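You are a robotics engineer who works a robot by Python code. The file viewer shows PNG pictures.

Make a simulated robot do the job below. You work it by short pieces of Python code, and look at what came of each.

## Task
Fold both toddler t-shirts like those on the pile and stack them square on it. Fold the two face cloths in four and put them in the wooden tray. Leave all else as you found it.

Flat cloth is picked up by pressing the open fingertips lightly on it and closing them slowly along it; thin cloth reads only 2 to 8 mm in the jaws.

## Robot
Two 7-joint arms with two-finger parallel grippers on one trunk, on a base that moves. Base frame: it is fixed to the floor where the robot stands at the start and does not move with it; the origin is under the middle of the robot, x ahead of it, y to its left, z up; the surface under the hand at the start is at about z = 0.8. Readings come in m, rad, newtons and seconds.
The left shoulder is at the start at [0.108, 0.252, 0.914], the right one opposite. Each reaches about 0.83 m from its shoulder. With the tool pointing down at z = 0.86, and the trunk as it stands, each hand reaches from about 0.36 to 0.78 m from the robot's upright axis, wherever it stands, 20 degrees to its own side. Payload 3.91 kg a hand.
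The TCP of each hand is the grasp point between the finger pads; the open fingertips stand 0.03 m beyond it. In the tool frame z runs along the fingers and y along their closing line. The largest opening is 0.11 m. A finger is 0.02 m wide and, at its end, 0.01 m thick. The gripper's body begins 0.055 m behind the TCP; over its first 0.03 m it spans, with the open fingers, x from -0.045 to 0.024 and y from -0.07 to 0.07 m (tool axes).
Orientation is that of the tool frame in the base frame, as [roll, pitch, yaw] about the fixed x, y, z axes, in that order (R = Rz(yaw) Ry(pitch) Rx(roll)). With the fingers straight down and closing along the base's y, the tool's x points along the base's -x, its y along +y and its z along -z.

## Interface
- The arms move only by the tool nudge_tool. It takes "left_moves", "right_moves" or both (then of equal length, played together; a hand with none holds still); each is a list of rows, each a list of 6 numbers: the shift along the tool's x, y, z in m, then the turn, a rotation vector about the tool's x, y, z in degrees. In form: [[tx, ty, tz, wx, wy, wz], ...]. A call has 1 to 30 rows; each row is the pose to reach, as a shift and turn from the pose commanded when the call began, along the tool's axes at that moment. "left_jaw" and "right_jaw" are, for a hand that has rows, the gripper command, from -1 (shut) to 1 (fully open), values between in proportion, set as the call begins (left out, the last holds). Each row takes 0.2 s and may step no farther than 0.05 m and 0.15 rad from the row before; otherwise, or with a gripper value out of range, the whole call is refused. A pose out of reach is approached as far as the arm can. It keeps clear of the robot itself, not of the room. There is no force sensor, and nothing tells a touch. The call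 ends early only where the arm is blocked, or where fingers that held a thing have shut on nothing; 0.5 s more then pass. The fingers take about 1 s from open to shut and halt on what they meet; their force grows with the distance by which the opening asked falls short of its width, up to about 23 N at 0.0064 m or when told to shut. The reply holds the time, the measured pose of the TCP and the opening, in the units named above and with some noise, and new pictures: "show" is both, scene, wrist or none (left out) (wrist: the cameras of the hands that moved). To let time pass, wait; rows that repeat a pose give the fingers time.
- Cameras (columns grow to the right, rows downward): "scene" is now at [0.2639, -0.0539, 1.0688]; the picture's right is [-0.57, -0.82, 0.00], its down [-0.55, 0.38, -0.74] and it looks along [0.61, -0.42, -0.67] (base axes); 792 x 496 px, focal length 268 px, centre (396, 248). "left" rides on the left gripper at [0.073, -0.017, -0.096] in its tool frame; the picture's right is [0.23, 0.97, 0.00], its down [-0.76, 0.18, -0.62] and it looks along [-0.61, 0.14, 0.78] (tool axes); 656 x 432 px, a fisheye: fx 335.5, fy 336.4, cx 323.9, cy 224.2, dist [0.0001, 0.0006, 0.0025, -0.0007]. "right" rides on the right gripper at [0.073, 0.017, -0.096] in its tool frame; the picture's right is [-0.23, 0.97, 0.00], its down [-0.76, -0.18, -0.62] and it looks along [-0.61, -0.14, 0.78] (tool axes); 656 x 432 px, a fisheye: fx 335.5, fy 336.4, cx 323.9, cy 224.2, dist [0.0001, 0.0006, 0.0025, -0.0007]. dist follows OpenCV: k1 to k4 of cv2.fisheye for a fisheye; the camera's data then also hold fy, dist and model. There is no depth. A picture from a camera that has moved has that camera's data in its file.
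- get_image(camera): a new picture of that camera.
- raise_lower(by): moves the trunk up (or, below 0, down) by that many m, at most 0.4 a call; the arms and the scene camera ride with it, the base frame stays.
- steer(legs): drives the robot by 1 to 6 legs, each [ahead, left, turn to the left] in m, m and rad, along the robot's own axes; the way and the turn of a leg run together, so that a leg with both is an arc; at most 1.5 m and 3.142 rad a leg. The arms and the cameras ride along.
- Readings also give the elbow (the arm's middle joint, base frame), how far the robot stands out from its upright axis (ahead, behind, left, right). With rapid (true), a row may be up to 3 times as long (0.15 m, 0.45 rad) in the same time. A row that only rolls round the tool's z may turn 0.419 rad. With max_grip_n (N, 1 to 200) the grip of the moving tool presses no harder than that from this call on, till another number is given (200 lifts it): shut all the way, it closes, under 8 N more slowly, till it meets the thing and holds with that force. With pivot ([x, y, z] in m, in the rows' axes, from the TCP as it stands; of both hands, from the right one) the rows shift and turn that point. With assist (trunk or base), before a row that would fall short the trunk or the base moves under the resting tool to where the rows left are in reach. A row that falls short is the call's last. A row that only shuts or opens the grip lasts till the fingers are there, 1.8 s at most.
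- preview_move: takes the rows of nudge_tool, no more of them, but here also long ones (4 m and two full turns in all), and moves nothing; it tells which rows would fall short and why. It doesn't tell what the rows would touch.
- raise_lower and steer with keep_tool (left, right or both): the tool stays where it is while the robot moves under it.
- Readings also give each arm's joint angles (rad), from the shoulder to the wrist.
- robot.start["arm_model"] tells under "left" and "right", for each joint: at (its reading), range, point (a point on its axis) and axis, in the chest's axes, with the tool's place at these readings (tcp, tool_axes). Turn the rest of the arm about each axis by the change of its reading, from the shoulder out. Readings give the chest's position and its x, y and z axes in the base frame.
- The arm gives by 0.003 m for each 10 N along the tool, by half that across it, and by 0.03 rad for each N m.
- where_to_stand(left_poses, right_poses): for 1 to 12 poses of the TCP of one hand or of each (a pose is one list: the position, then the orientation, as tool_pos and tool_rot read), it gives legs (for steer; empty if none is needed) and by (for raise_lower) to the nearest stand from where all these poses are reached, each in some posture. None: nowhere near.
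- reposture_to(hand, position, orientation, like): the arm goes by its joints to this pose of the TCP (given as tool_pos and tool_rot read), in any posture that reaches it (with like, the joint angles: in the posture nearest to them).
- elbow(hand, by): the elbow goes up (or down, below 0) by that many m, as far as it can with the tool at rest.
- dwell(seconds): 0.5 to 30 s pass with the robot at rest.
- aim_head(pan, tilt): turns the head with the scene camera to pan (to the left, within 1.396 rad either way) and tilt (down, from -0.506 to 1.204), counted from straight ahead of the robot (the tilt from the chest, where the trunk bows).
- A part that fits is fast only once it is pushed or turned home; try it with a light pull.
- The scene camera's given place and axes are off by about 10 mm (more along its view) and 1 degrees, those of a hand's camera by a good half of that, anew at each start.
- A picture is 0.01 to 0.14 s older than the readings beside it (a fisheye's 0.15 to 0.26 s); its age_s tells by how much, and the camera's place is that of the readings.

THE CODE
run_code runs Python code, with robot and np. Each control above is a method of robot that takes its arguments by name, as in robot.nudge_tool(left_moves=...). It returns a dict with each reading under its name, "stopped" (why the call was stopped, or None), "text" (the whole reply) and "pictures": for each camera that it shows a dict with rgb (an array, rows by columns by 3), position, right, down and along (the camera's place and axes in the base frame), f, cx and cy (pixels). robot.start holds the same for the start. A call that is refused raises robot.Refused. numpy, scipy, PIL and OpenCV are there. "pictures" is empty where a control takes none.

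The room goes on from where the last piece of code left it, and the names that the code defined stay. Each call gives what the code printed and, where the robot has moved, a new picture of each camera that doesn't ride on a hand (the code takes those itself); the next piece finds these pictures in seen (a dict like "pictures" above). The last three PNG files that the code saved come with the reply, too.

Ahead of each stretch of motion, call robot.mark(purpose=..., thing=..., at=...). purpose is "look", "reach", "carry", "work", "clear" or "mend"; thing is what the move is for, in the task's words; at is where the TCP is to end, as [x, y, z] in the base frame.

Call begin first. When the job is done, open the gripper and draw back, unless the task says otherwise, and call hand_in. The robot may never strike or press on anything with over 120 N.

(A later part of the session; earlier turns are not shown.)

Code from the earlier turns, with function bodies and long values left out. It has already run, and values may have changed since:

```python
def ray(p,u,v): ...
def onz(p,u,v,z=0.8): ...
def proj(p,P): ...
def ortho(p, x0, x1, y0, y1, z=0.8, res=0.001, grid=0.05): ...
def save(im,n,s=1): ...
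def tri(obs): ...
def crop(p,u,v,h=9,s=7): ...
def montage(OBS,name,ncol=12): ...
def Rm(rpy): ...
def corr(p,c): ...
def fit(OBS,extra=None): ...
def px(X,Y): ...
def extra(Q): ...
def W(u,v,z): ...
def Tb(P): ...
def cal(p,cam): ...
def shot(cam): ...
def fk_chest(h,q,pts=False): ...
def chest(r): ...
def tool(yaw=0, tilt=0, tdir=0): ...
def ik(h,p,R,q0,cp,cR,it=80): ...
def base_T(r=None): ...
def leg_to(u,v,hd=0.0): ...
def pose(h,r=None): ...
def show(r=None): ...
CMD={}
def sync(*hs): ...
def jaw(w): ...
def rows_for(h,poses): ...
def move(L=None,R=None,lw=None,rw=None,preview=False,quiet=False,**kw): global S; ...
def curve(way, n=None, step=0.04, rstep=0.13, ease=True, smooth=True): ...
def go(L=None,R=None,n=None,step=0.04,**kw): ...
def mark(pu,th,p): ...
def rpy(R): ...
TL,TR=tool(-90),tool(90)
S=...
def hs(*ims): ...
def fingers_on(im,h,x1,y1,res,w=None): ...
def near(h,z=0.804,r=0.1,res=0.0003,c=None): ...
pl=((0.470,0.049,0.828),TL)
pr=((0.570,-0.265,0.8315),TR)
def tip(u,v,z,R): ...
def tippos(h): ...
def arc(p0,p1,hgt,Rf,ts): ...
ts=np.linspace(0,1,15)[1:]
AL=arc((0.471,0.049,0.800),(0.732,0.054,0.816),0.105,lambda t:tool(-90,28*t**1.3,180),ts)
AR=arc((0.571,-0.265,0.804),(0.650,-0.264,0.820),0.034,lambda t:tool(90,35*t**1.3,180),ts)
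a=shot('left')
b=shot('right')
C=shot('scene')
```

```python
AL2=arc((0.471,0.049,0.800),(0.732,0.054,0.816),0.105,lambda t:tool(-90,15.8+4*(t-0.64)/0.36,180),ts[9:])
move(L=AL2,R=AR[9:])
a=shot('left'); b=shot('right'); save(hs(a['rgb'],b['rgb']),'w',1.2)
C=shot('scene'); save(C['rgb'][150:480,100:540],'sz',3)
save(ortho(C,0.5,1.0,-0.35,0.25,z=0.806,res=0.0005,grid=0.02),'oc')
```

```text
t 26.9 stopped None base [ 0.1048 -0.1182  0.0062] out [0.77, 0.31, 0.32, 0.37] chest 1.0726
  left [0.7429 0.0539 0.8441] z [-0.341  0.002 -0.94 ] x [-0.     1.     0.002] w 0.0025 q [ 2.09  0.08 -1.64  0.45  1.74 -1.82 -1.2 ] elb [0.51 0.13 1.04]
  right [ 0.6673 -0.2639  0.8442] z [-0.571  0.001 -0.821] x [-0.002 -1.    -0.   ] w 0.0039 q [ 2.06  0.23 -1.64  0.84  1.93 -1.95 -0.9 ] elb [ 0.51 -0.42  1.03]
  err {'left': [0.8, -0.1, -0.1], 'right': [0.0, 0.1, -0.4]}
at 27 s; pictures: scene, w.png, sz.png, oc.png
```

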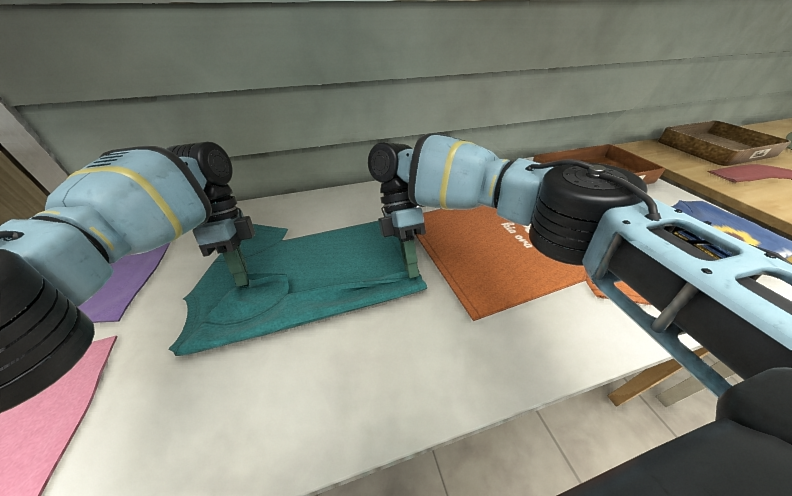

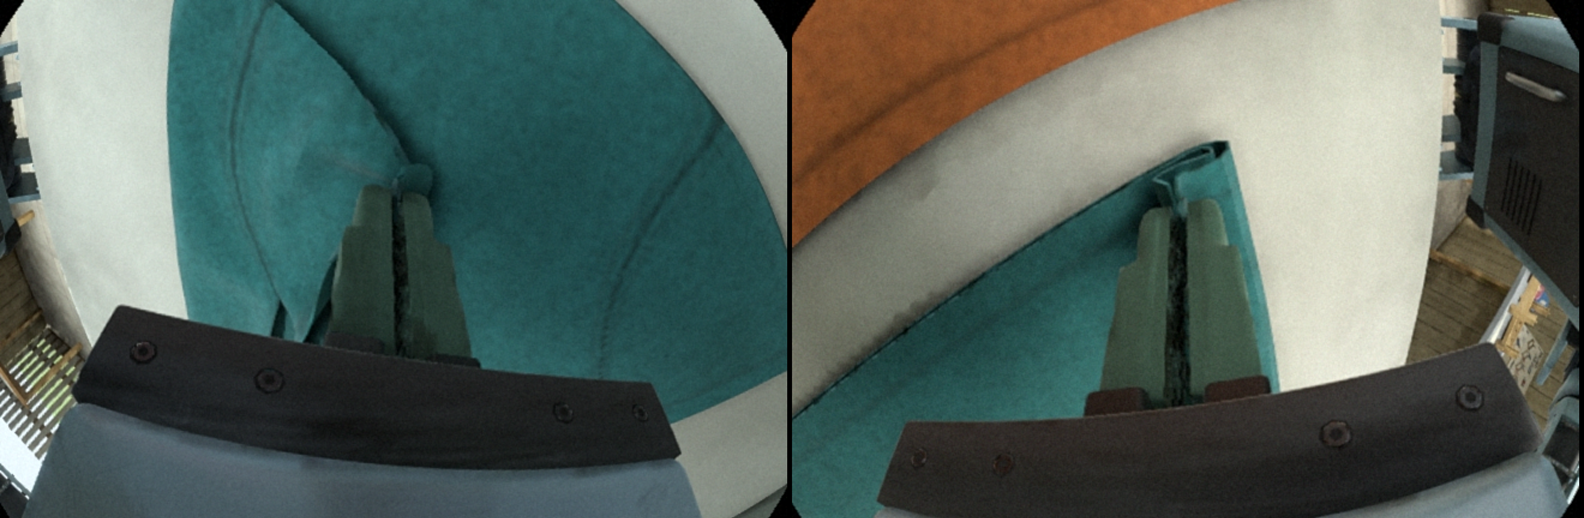

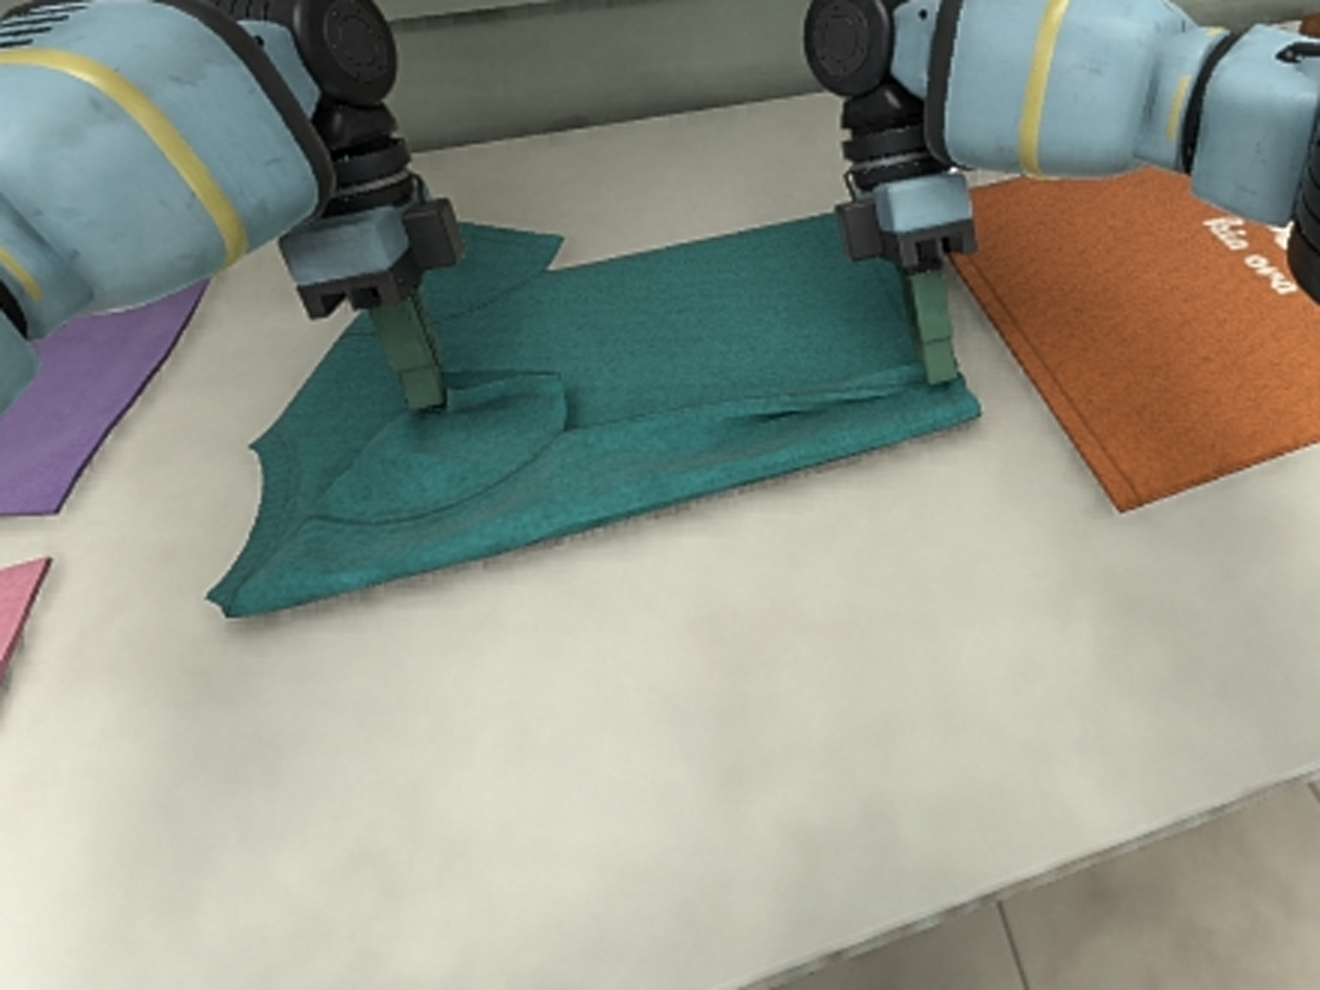

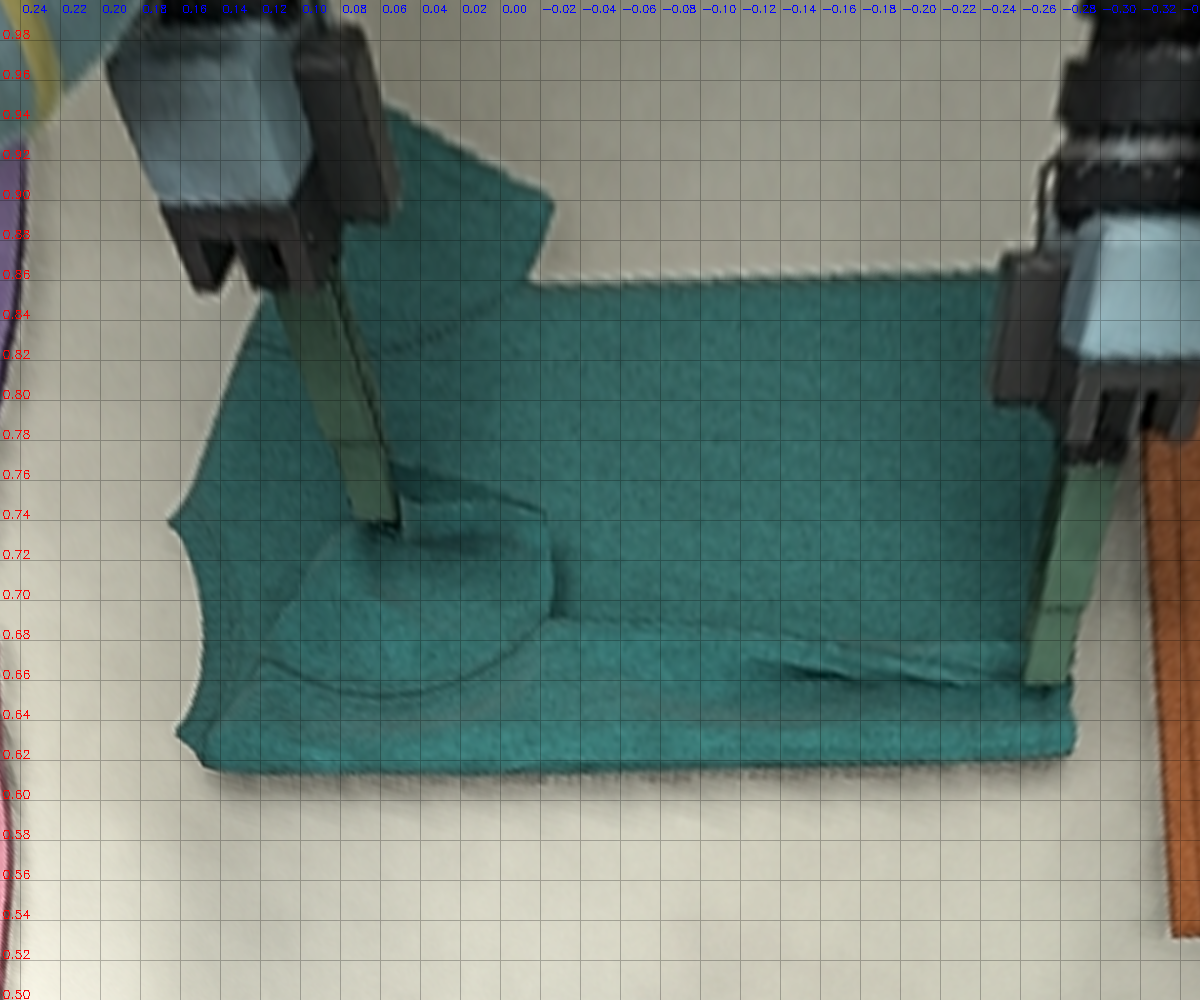

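```python
mark('mend','teal toddler t-shirt',(0.715,0.054,0.845))
LW=[tip(0.67,0.053,0.875,tool(-90,14,180)),tip(0.59,0.051,0.89,tool(-90,8,180)),tip(0.545,0.05,0.865,tool(-90,5,180))]
RW=[tip(0.632,-0.264,0.832,tool(90,25,180)),tip(0.605,-0.265,0.832,tool(90,15,180)),tip(0.583,-0.265,0.820,tool(90,10,180))]
go(L=LW,R=RW,n=8,quiet=True)
C=shot('scene'); o1=ortho(C,0.5,0.85,-0.35,0.25,z=0.806,res=0.0005,grid=0.02)
LW=[tip(0.59,0.051,0.868,tool(-90,10,180)),tip(0.66,0.053,0.858,tool(-90,18,180)),tip(0.706,0.054,0.820,tool(-90,25,180))]
RW=[tip(0.597,-0.265,0.824,tool(90,18,180)),tip(0.617,-0.265,0.823,tool(90,28,180)),tip(0.634,-0.265,0.819,tool(90,35,180))]
go(L=LW,R=RW,n=8)
a=shot('left'); b=shot('right'); save(hs(a['rgb'],b['rgb']),'w',1.2)
C=shot('scene'); save(C['rgb'][150:480,100:540],'sz',3)
save(np.vstack([o1,ortho(C,0.5,0.85,-0.35,0.25,z=0.806,res=0.0005,grid=0.02)]),'oc')
```

```text
err {'left': [0.3, 0.3, 0.0], 'right': [0.3, -0.4, 0.1]}
t 32.1 stopped None base [ 0.1047 -0.1182  0.0082] out [0.76, 0.31, 0.34, 0.39] chest 1.0723
  left [0.7192 0.0544 0.8472] z [-0.419 -0.003 -0.908] x [-0.     1.    -0.003] w 0.0025 q [ 2.08  0.16 -1.63  0.61  1.79 -1.88 -1.11] elb [0.51 0.16 1.04]
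  right [ 0.6514 -0.265   0.8441] z [-0.569  0.004 -0.822] x [-0.002 -1.    -0.004] w 0.0037 q [ 2.06  0.3  -1.63  0.98  1.96 -1.92 -0.83] elb [ 0.51 -0.44  1.03]
  err {'left': [0.5, 0.4, 0.0], 'right': [0.2, 0.0, 0.5]}
at 32 s; pictures: scene, w.png, sz.png, oc.png
```

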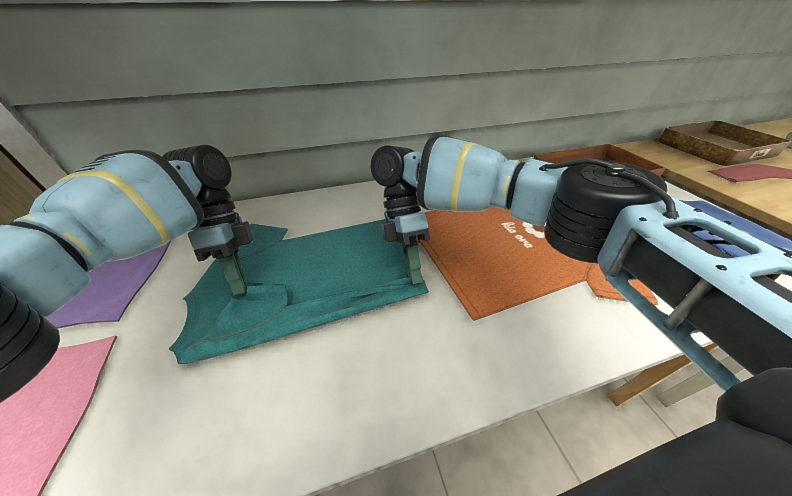

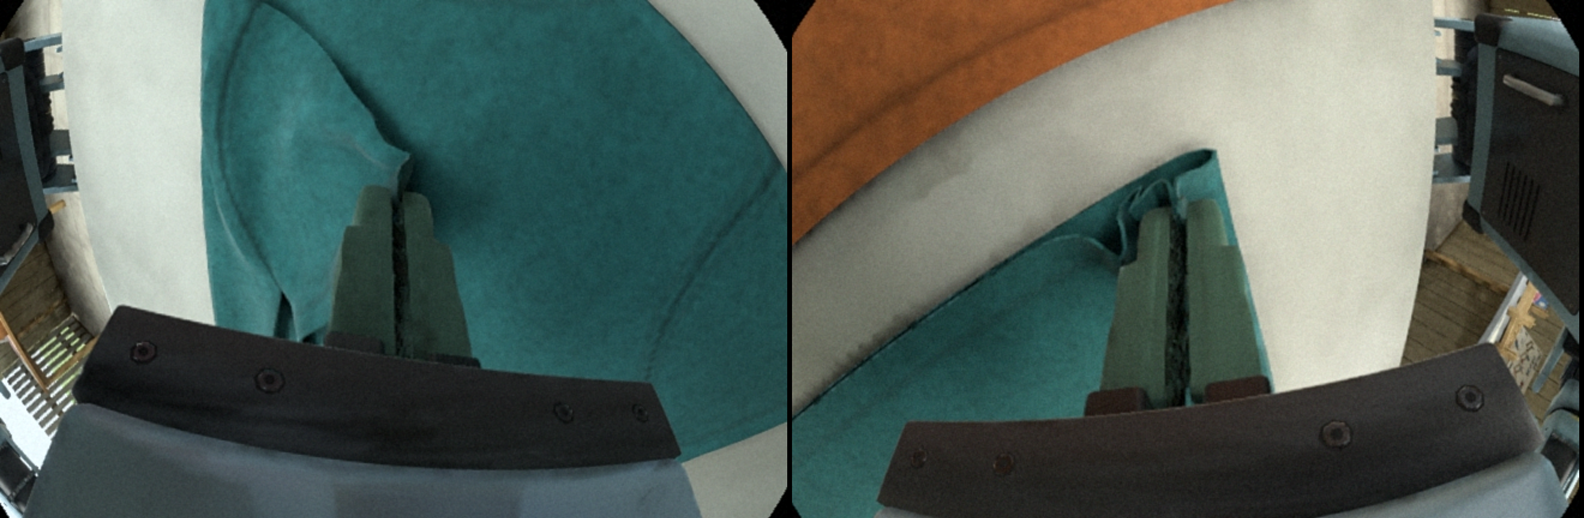

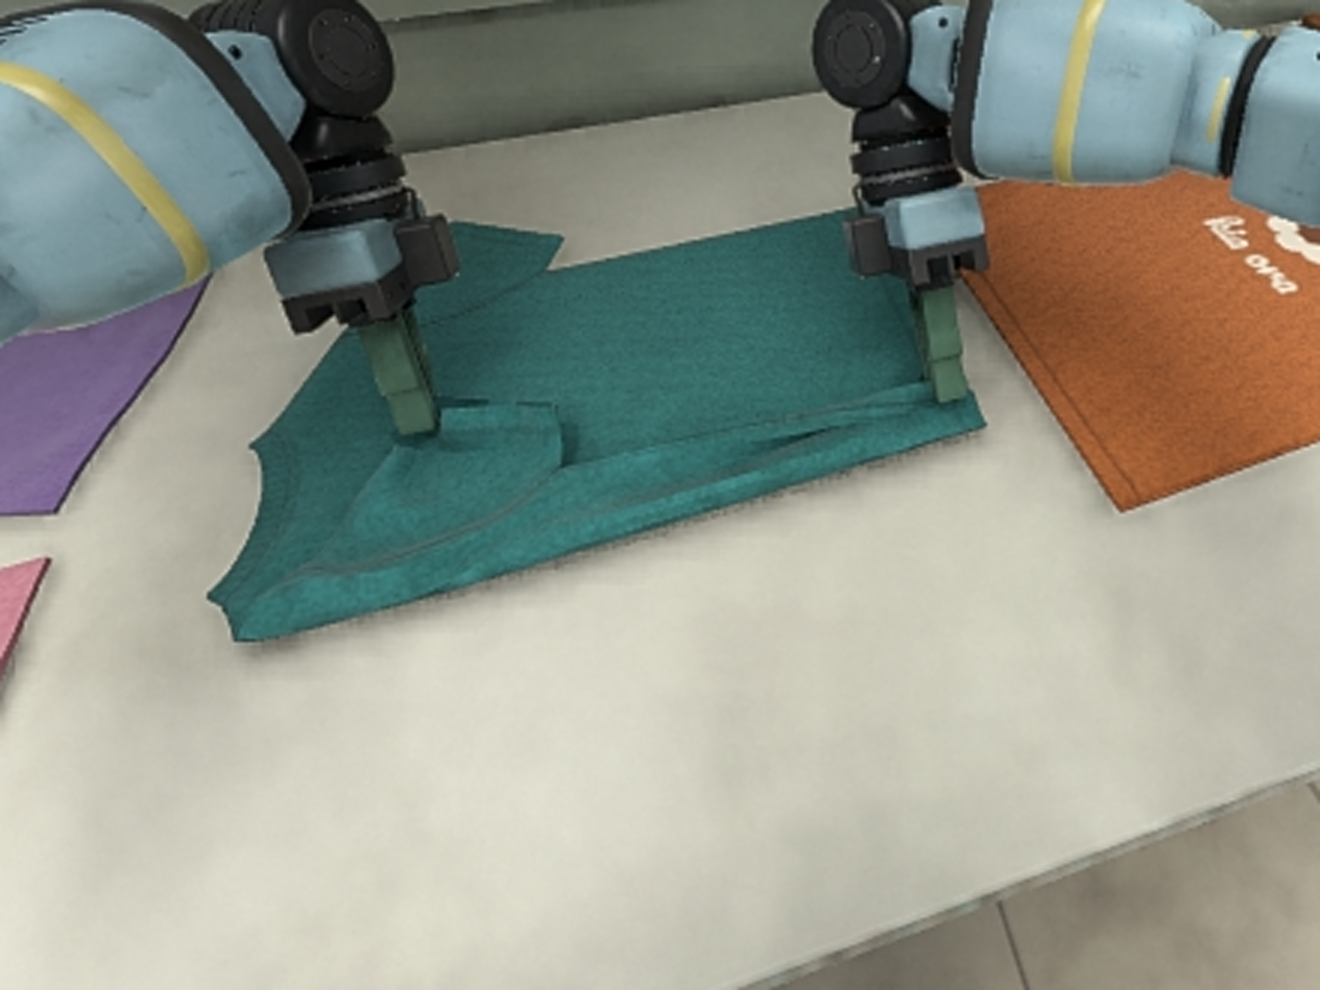

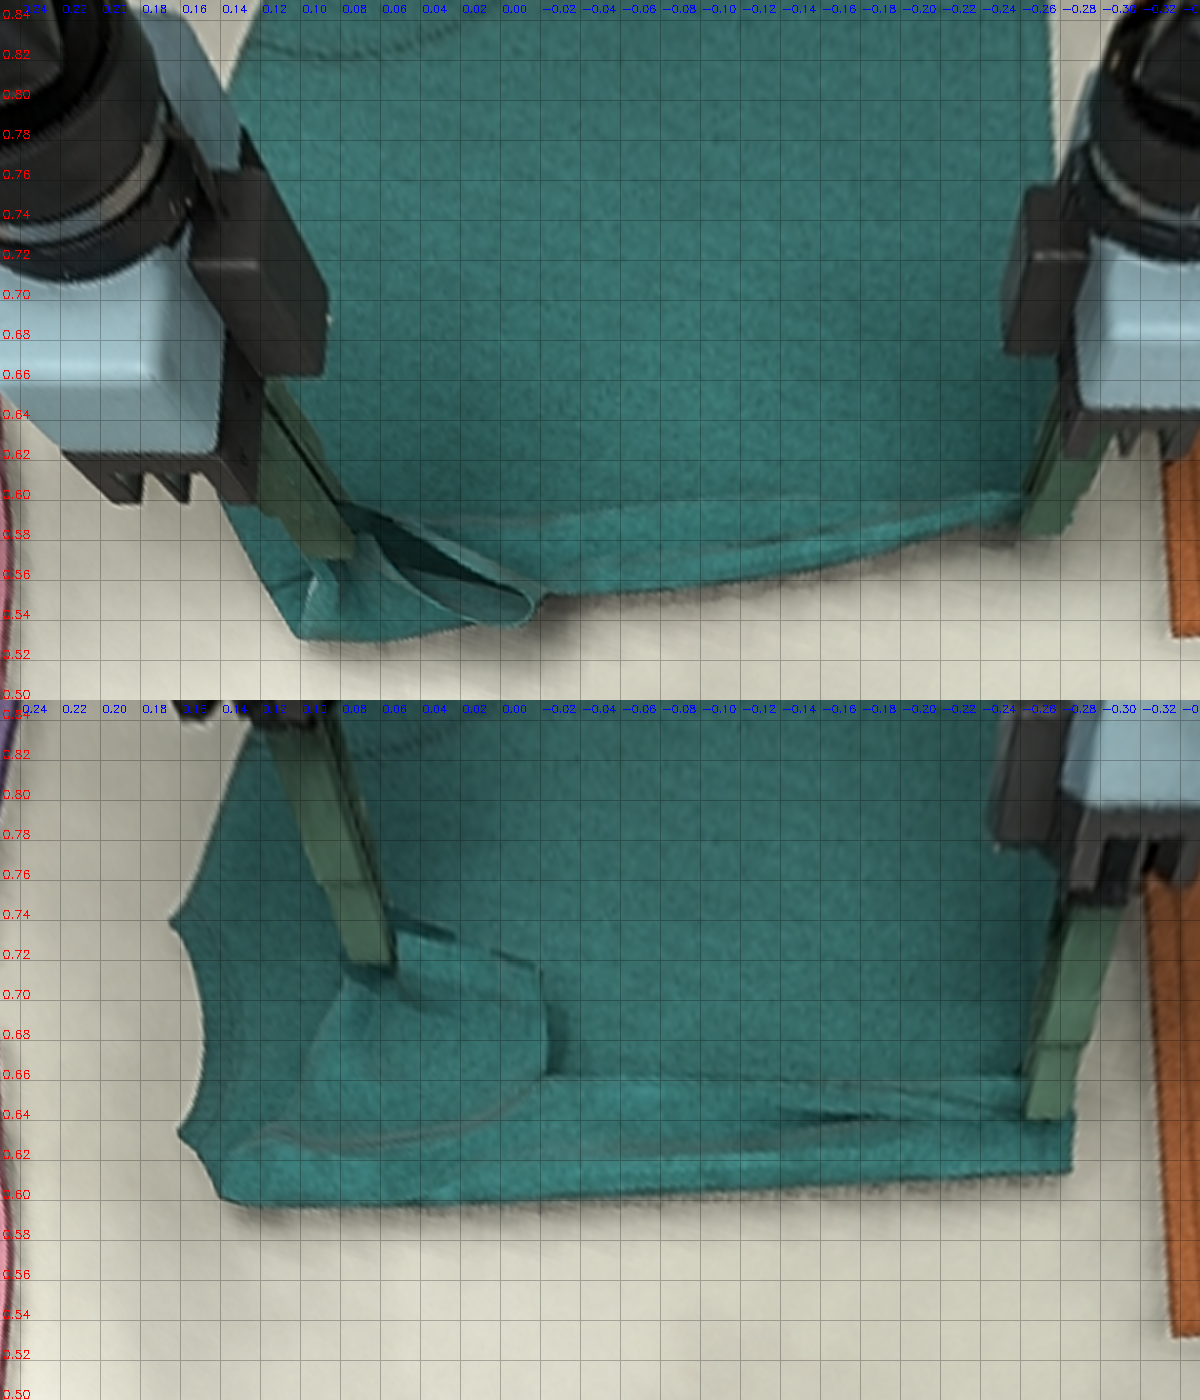

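```python
mark('clear','teal toddler t-shirt',(0.75,0.054,0.90))
LW=[tip(0.710,0.054,0.822,tool(-90,25,180)),tip(0.716,0.054,0.824,tool(-90,24,180)),tip(0.728,0.054,0.828,tool(-90,22,180)),tip(0.745,0.054,0.84,tool(-90,16,180)),tip(0.76,0.054,0.86,tool(-90,10,180)),tip(0.77,0.054,0.88,tool(-90,4,180))]
RW=[tip(0.637,-0.265,0.823,tool(90,35,180)),tip(0.644,-0.265,0.826,tool(90,33,180)),tip(0.657,-0.265,0.830,tool(90,29,180)),tip(0.676,-0.265,0.84,tool(90,23,180)),tip(0.695,-0.265,0.86,tool(90,16,180)),tip(0.71,-0.265,0.88,tool(90,9,180))]
move(L=LW,R=RW,lw=0.04,rw=0.04)
a=shot('left'); b=shot('right'); save(hs(a['rgb'],b['rgb']),'w',1.2)
C=shot('scene'); save(C['rgb'][150:480,100:540],'sz',3)
save(ortho(C,0.5,1.0,-0.35,0.25,z=0.806,res=0.0005,grid=0.02),'oc')
```

```text
t 34.6 stopped None base [ 0.1047 -0.1182  0.0062] out [0.74, 0.31, 0.37, 0.41] chest 1.0727
  left [0.7721 0.0539 0.9096] z [-0.072  0.002 -0.997] x [0.002 1.    0.002] w 0.0396 q [ 2.22  0.23 -1.66  0.77  1.71 -1.66 -1.04] elb [0.51 0.18 1.09]
  right [ 0.7144 -0.2641  0.9095] z [-0.155  0.005 -0.988] x [ 0.    -1.    -0.005] w 0.0398 q [ 2.22  0.35 -1.62  1.11  1.76 -1.7  -0.8 ] elb [ 0.5  -0.46  1.09]
  err {'left': [-0.0, -0.1, -0.3], 'right': [-0.3, 0.9, -0.1]}
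at 35 s; pictures: scene, w.png, sz.png, oc.png
```

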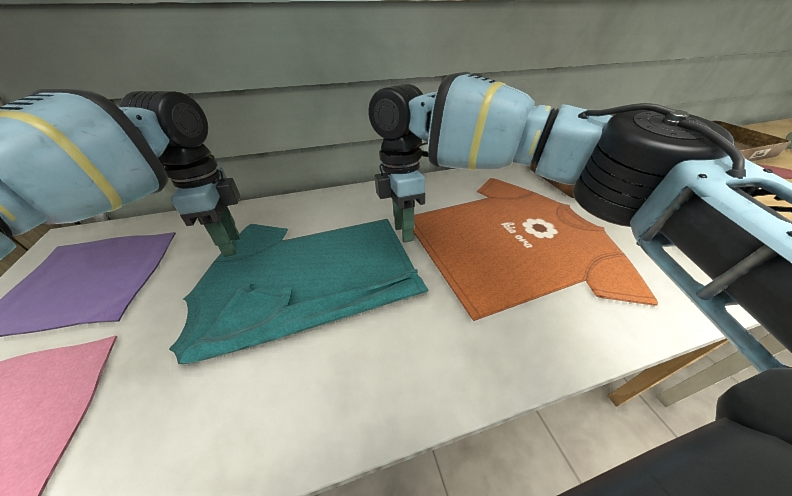

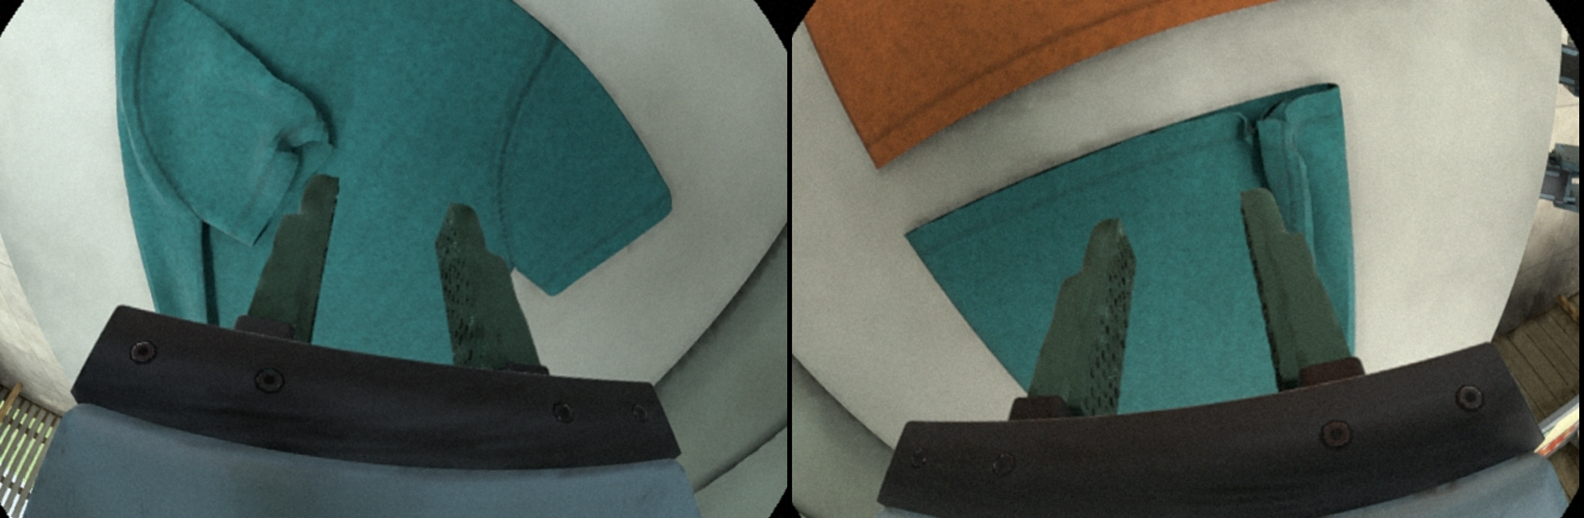

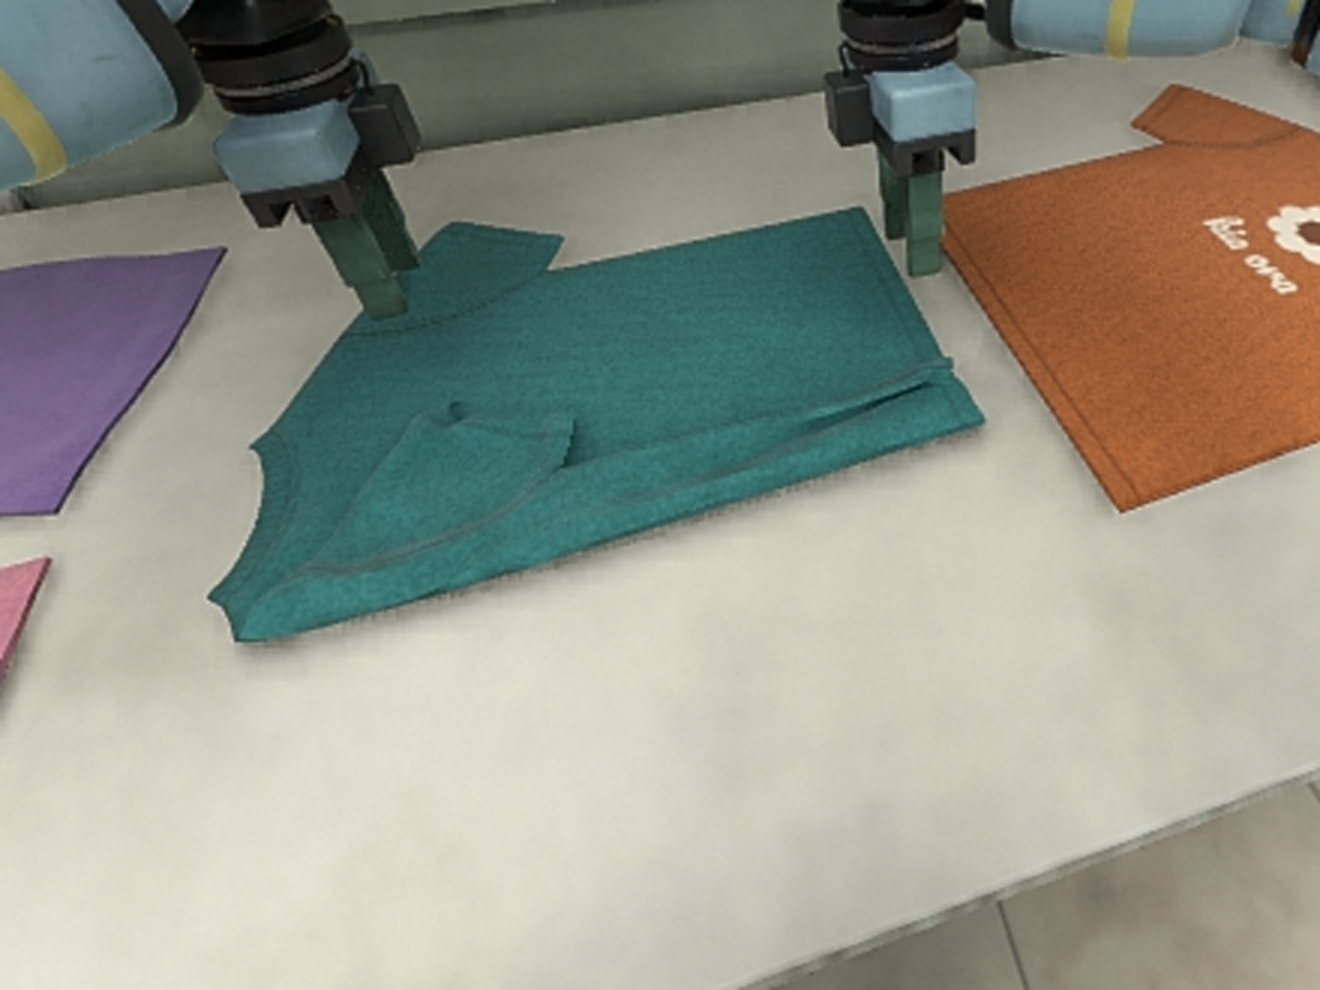

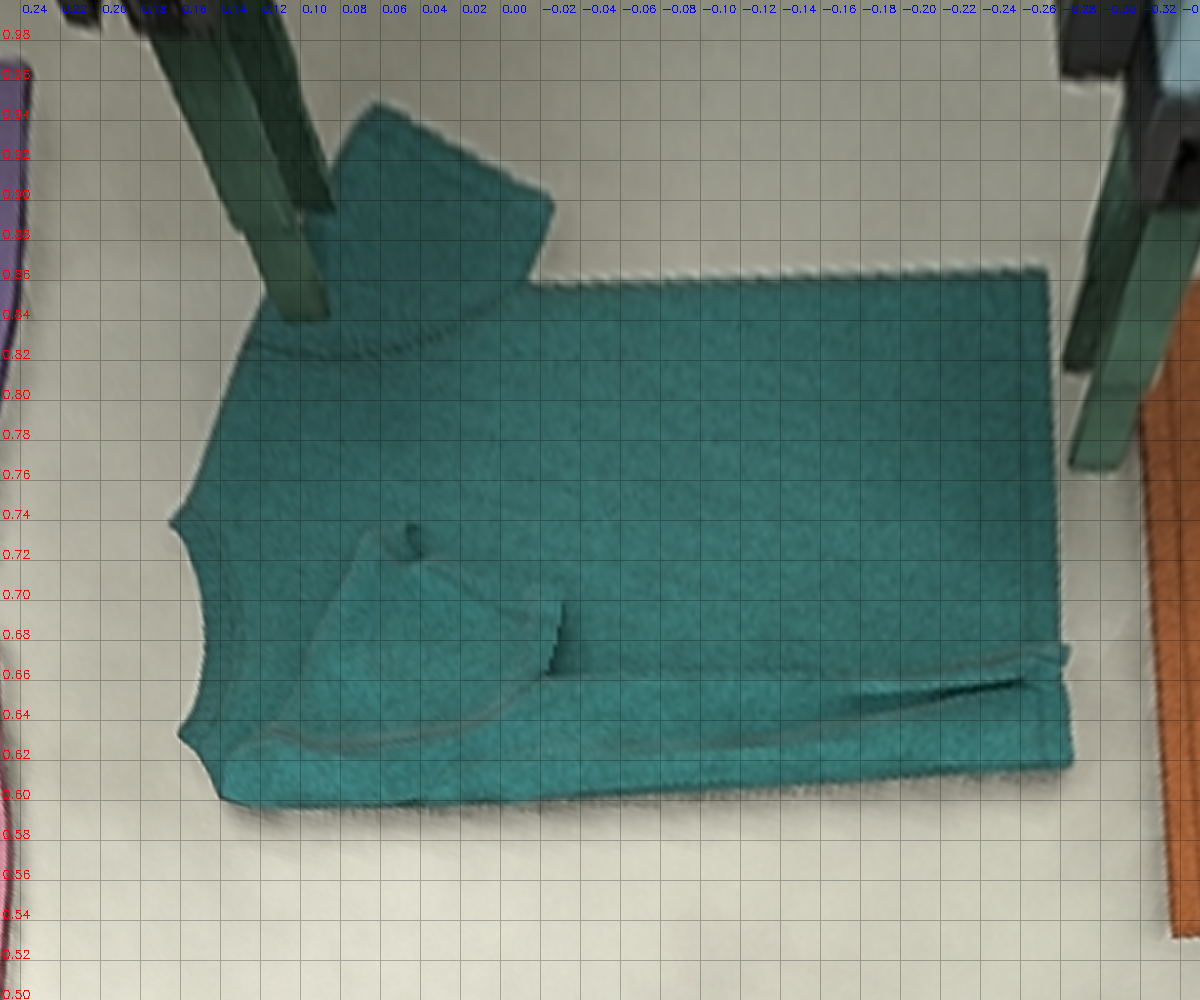

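```python
mark('reach','teal toddler t-shirt',(0.94,0.06,0.85))
t0=S['clock']
S=robot.steer(legs=[leg_to(0.25,-0.11)]); show(); sync()
C=shot('scene'); save(ortho(C,0.5,1.0,-0.35,0.25,z=0.804,res=0.0005,grid=0.02),'oc')
go(L=[((0.941,0.06,0.85),TL)],R=[((0.856,-0.257,0.85),TR)],lw=0.032,rw=0.032)
a=shot('left'); b=shot('right'); save(hs(near('left',c=a),near('right',c=b)),'wo')
```

```text
t 36.5 stopped None base [ 0.2414 -0.1077 -0.0018] out [0.74, 0.31, 0.37, 0.41] chest 1.0724
  left [0.9126 0.0587 0.9107] z [-0.07  -0.002 -0.998] x [ 0.007  1.    -0.002] w 0.0396 q [ 2.23  0.24 -1.65  0.78  1.71 -1.65 -1.04] elb [0.65 0.19 1.09]
  right [ 0.8538 -0.2599  0.9101] z [-0.152  0.003 -0.988] x [-0.007 -1.    -0.002] w 0.0398 q [ 2.22  0.35 -1.62  1.12  1.76 -1.7  -0.8 ] elb [ 0.64 -0.45  1.09]
t 38.2 stopped None base [ 0.2417 -0.1077 -0.0018] out [0.76, 0.31, 0.34, 0.43] chest 1.0725
  left [0.9425 0.0592 0.8495] z [-0.004  0.004 -1.   ] x [0.001 1.    0.004] w 0.0315 q [ 2.12  0.15 -1.65  0.59  1.63 -1.52 -1.13] elb [0.65 0.16 1.05]
  right [ 0.8572 -0.2581  0.8495] z [ 0.001 -0.    -1.   ] x [-0.002 -1.     0.   ] w 0.0317 q [ 2.14  0.42 -1.65  1.28  1.6  -1.5  -0.71] elb [ 0.63 -0.47  1.06]
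  err {'left': [1.5, -0.8, -0.5], 'right': [1.2, -1.1, -0.5]}
at 38 s; pictures: scene, oc.png, wo.png
```

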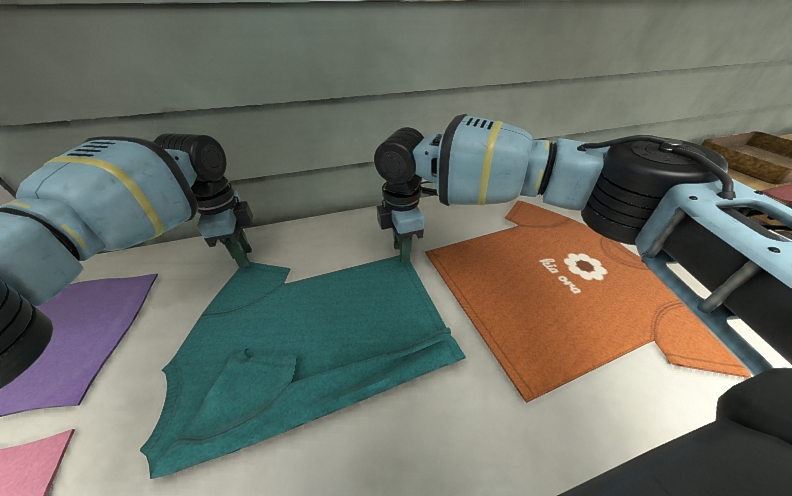

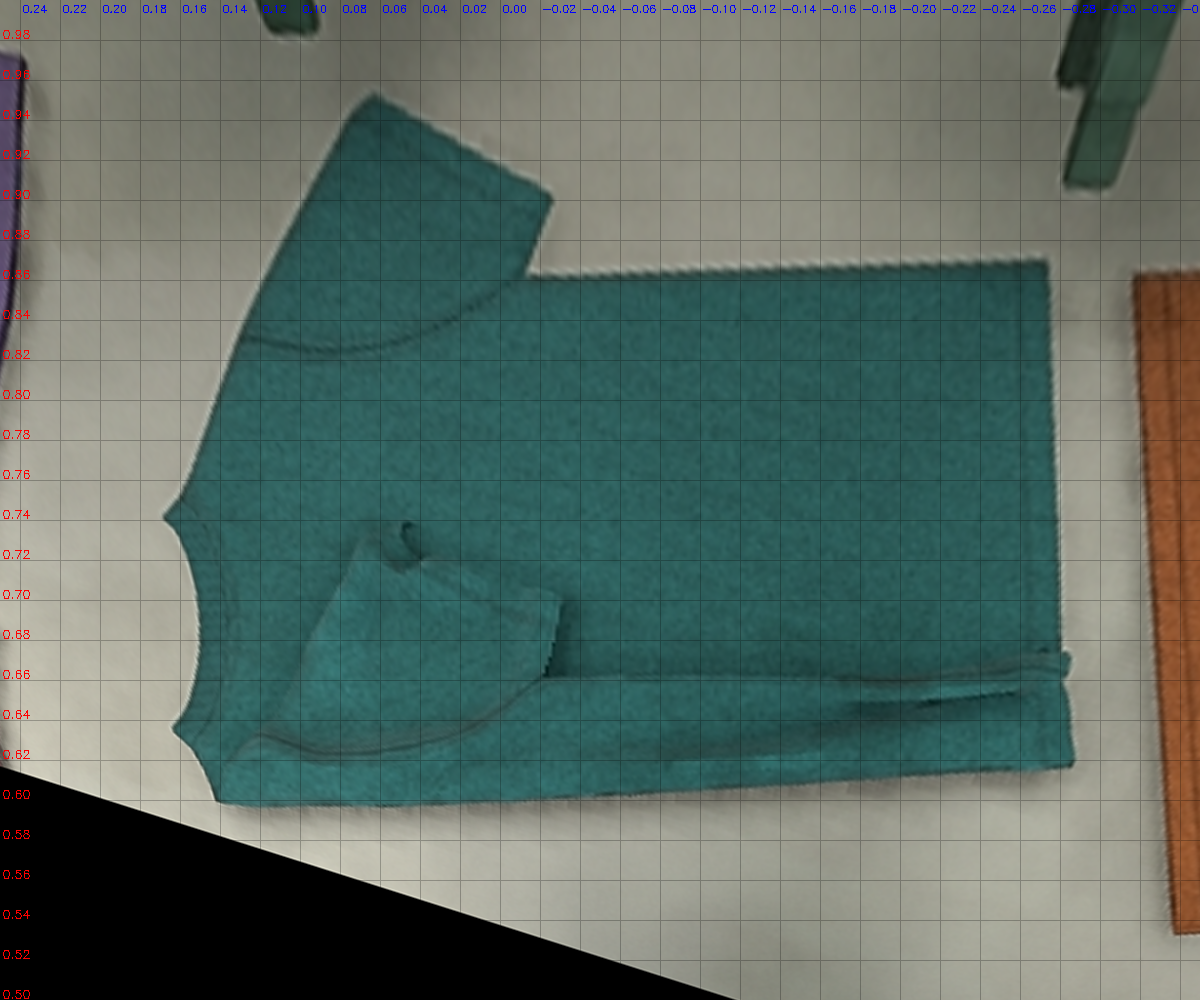

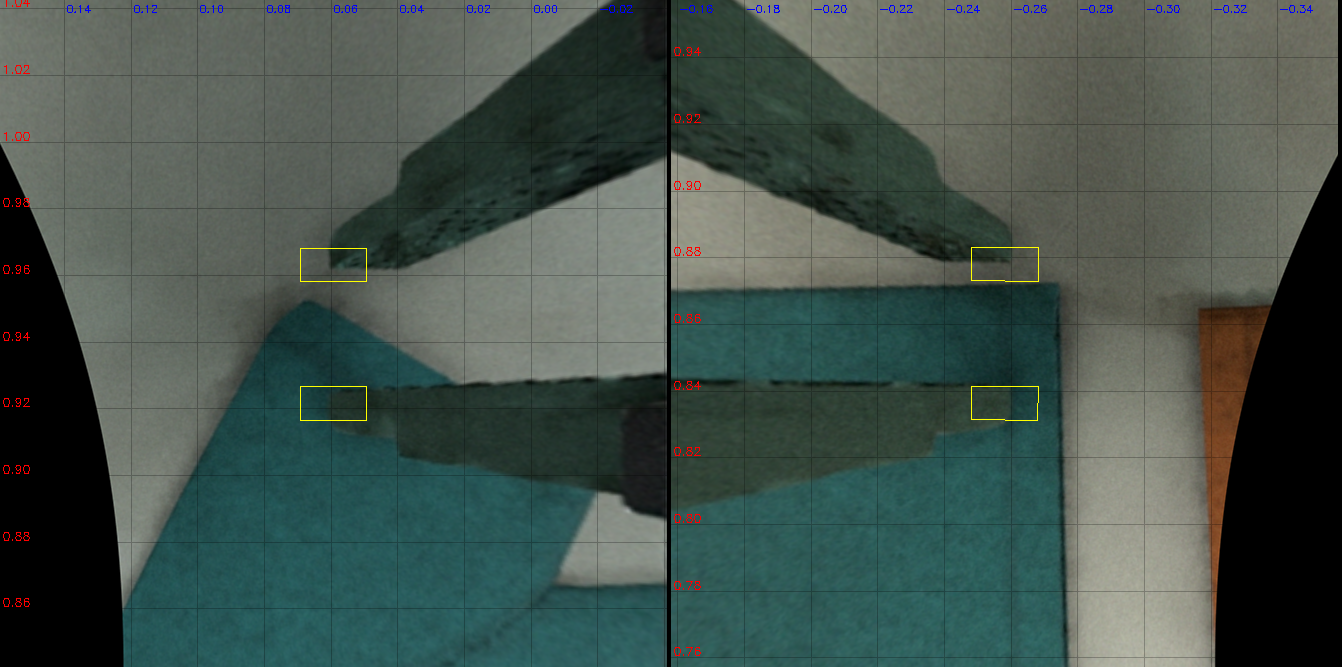

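```python
def press(L=None,R=None,want=0.0022,n=4,lw=None,rw=None):
    # lower to the given poses; returns the poses that press by `want`
    go(L=[L] if L else None,R=[R] if R else None,n=n,quiet=True,lw=lw,rw=rw)
    for _ in range(4):
        e={h:pose(h)[0][2]-CMD[h][0][2] for h,x in(('left',L),('right',R)) if x}
        if min(e.values())>0.0009: break
        d={h:[(CMD[h][0]+[0,0,(e[h]-want) if e[h]>0.0009 else -0.003],CMD[h][1])] for h in e}
        move(d.get('left'),d.get('right'),quiet=True)
    print('contact z',{h:round(pose(h)[0][2],4) for h in e})
    return {h:(np.r_[CMD[h][0][:2],pose(h)[0][2]-want],CMD[h][1]) for h in e}
def shut(P,n=4,F=22):
    move(L=[P['left']]*n if 'left' in P else None,R=[P['right']]*n if 'right' in P else None,lw=0 if 'left' in P else None,rw=0 if 'right' in P else None,max_grip_n=F)
def wz():
    a=shot('left'); b=shot('right'); save(hs(a['rgb'],b['rgb']),'w',1.2); return a,b
mark('reach','teal toddler t-shirt',(0.939,0.064,0.83))
P=press(L=((0.939,0.064,0.829),TL),R=((0.860,-0.259,0.831),TR))
shut(P)
a,b=wz()
C=shot('scene'); save(ortho(C,0.5,1.0,-0.35,0.25,z=0.804,res=0.0005,grid=0.02),'oc')
```

```text
err {'left': [1.2, -0.2, 0.3], 'right': [0.9, -0.4, 2.5]}
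  err {'left': [0.9, -0.3, 2.9], 'right': [0.8, -0.4, 2.2]}
contact z {'left': np.float64(0.8289), 'right': np.float64(0.8335)}
t 41.8 stopped None base [ 0.2417 -0.1077 -0.0018] out [0.76, 0.31, 0.34, 0.43] chest 1.0735
  left [0.94   0.0632 0.8291] z [-0.006  0.    -1.   ] x [0.001 1.    0.   ] w 0.0025 q [ 2.08  0.16 -1.65  0.59  1.62 -1.49 -1.14] elb [0.65 0.16 1.04]
  right [ 0.8599 -0.2589  0.8337] z [-0.002  0.004 -1.   ] x [ 0.    -1.    -0.004] w 0.0025 q [ 2.12  0.41 -1.67  1.25  1.6  -1.46 -0.73] elb [ 0.64 -0.47  1.05]
  err {'left': [1.0, -0.8, 2.4], 'right': [-0.1, 0.1, 2.4]}
at 42 s; pictures: scene, w.png, oc.png
```

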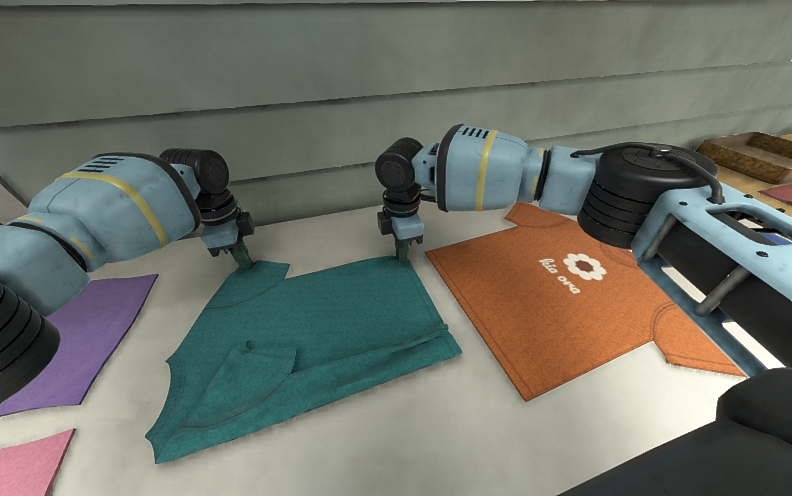

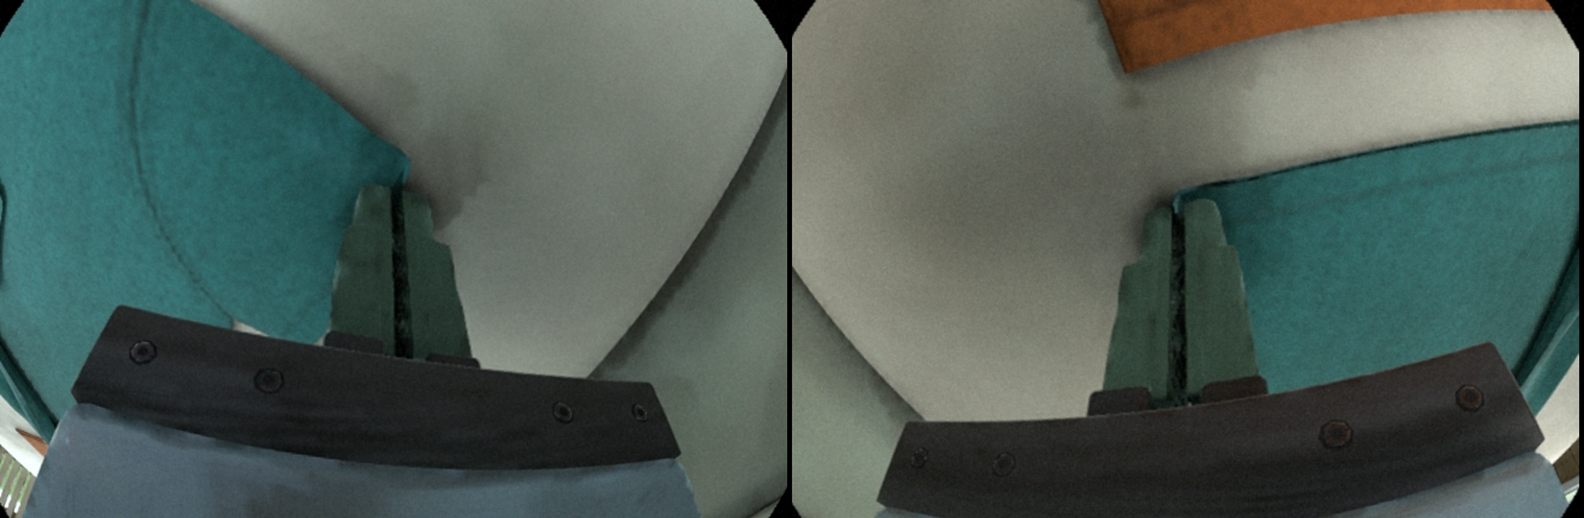

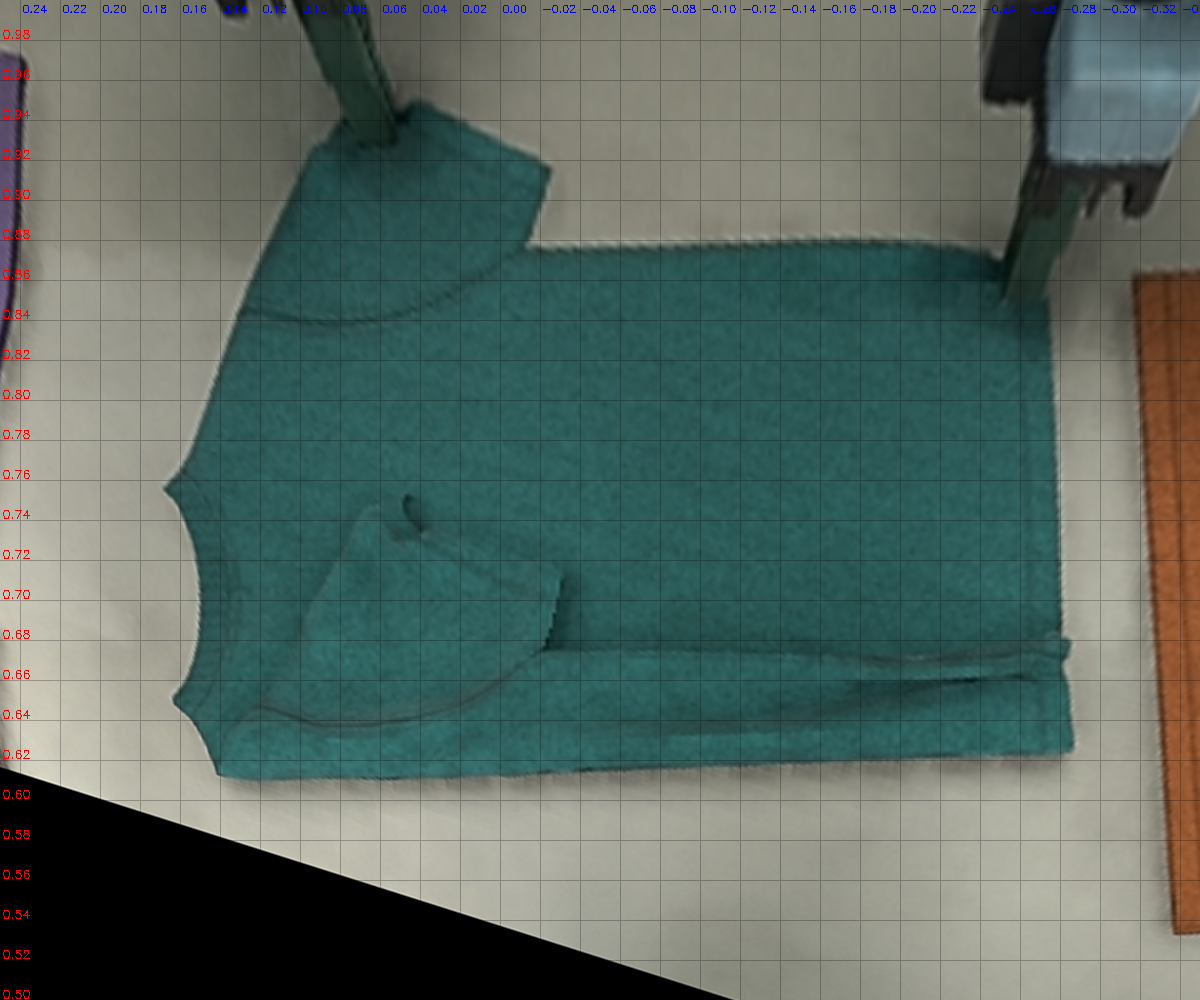

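```python
def lowarc(p0,p1,hgt,Rf,n=12):
    p0=np.array(p0,float);p1=np.array(p1,float); out=[]
    for t in np.linspace(0,1,n+1)[1:]:
        k=(1-np.cos(np.pi*t))/2; p=p0+(p1-p0)*k; p[2]+=hgt*np.sin(np.pi*t)**1.3 if t<1 else 0
        out.append(tip(*p,Rf(t)))
    return out
AL=lowarc((0.940,0.064,0.800),(0.674,0.058,0.826),0.062,lambda t:tool(-90,33*t,0),13)
AR=lowarc((0.860,-0.259,0.804),(0.777,-0.261,0.820),0.014,lambda t:tool(90,38*t,0),13)
t=move(L=AL,R=AR,preview=True)
if 'every row' in t:
    mark('work','teal toddler t-shirt',AL[-1][0])
    move(L=AL,R=AR)
    a,b=wz()
    C=shot('scene'); save(ortho(C,0.5,1.0,-0.35,0.25,z=0.806,res=0.0005,grid=0.02),'oc')
```

```text
PREVIEW every row is in reach
t 45.5 stopped None base [ 0.2417 -0.1077 -0.0018] out [0.55, 0.31, 0.54, 0.52] chest 1.0749
  left [0.6593 0.058  0.8508] z [ 0.542 -0.001 -0.84 ] x [-0.001  1.    -0.002] w 0.0025 q [ 2.21  0.8  -1.88  2.51  0.83 -1.48  0.23] elb [0.57 0.36 1.07]
  right [ 0.7591 -0.2616  0.8435] z [ 0.617 -0.002 -0.787] x [-0.004 -1.    -0.   ] w 0.0025 q [ 2.14  0.71 -1.82  2.19  0.75 -1.37  0.07] elb [ 0.59 -0.56  1.06]
  err {'left': [1.7, -0.0, -0.4], 'right': [0.6, -0.6, -0.1]}
at 46 s; pictures: scene, w.png, oc.png
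```

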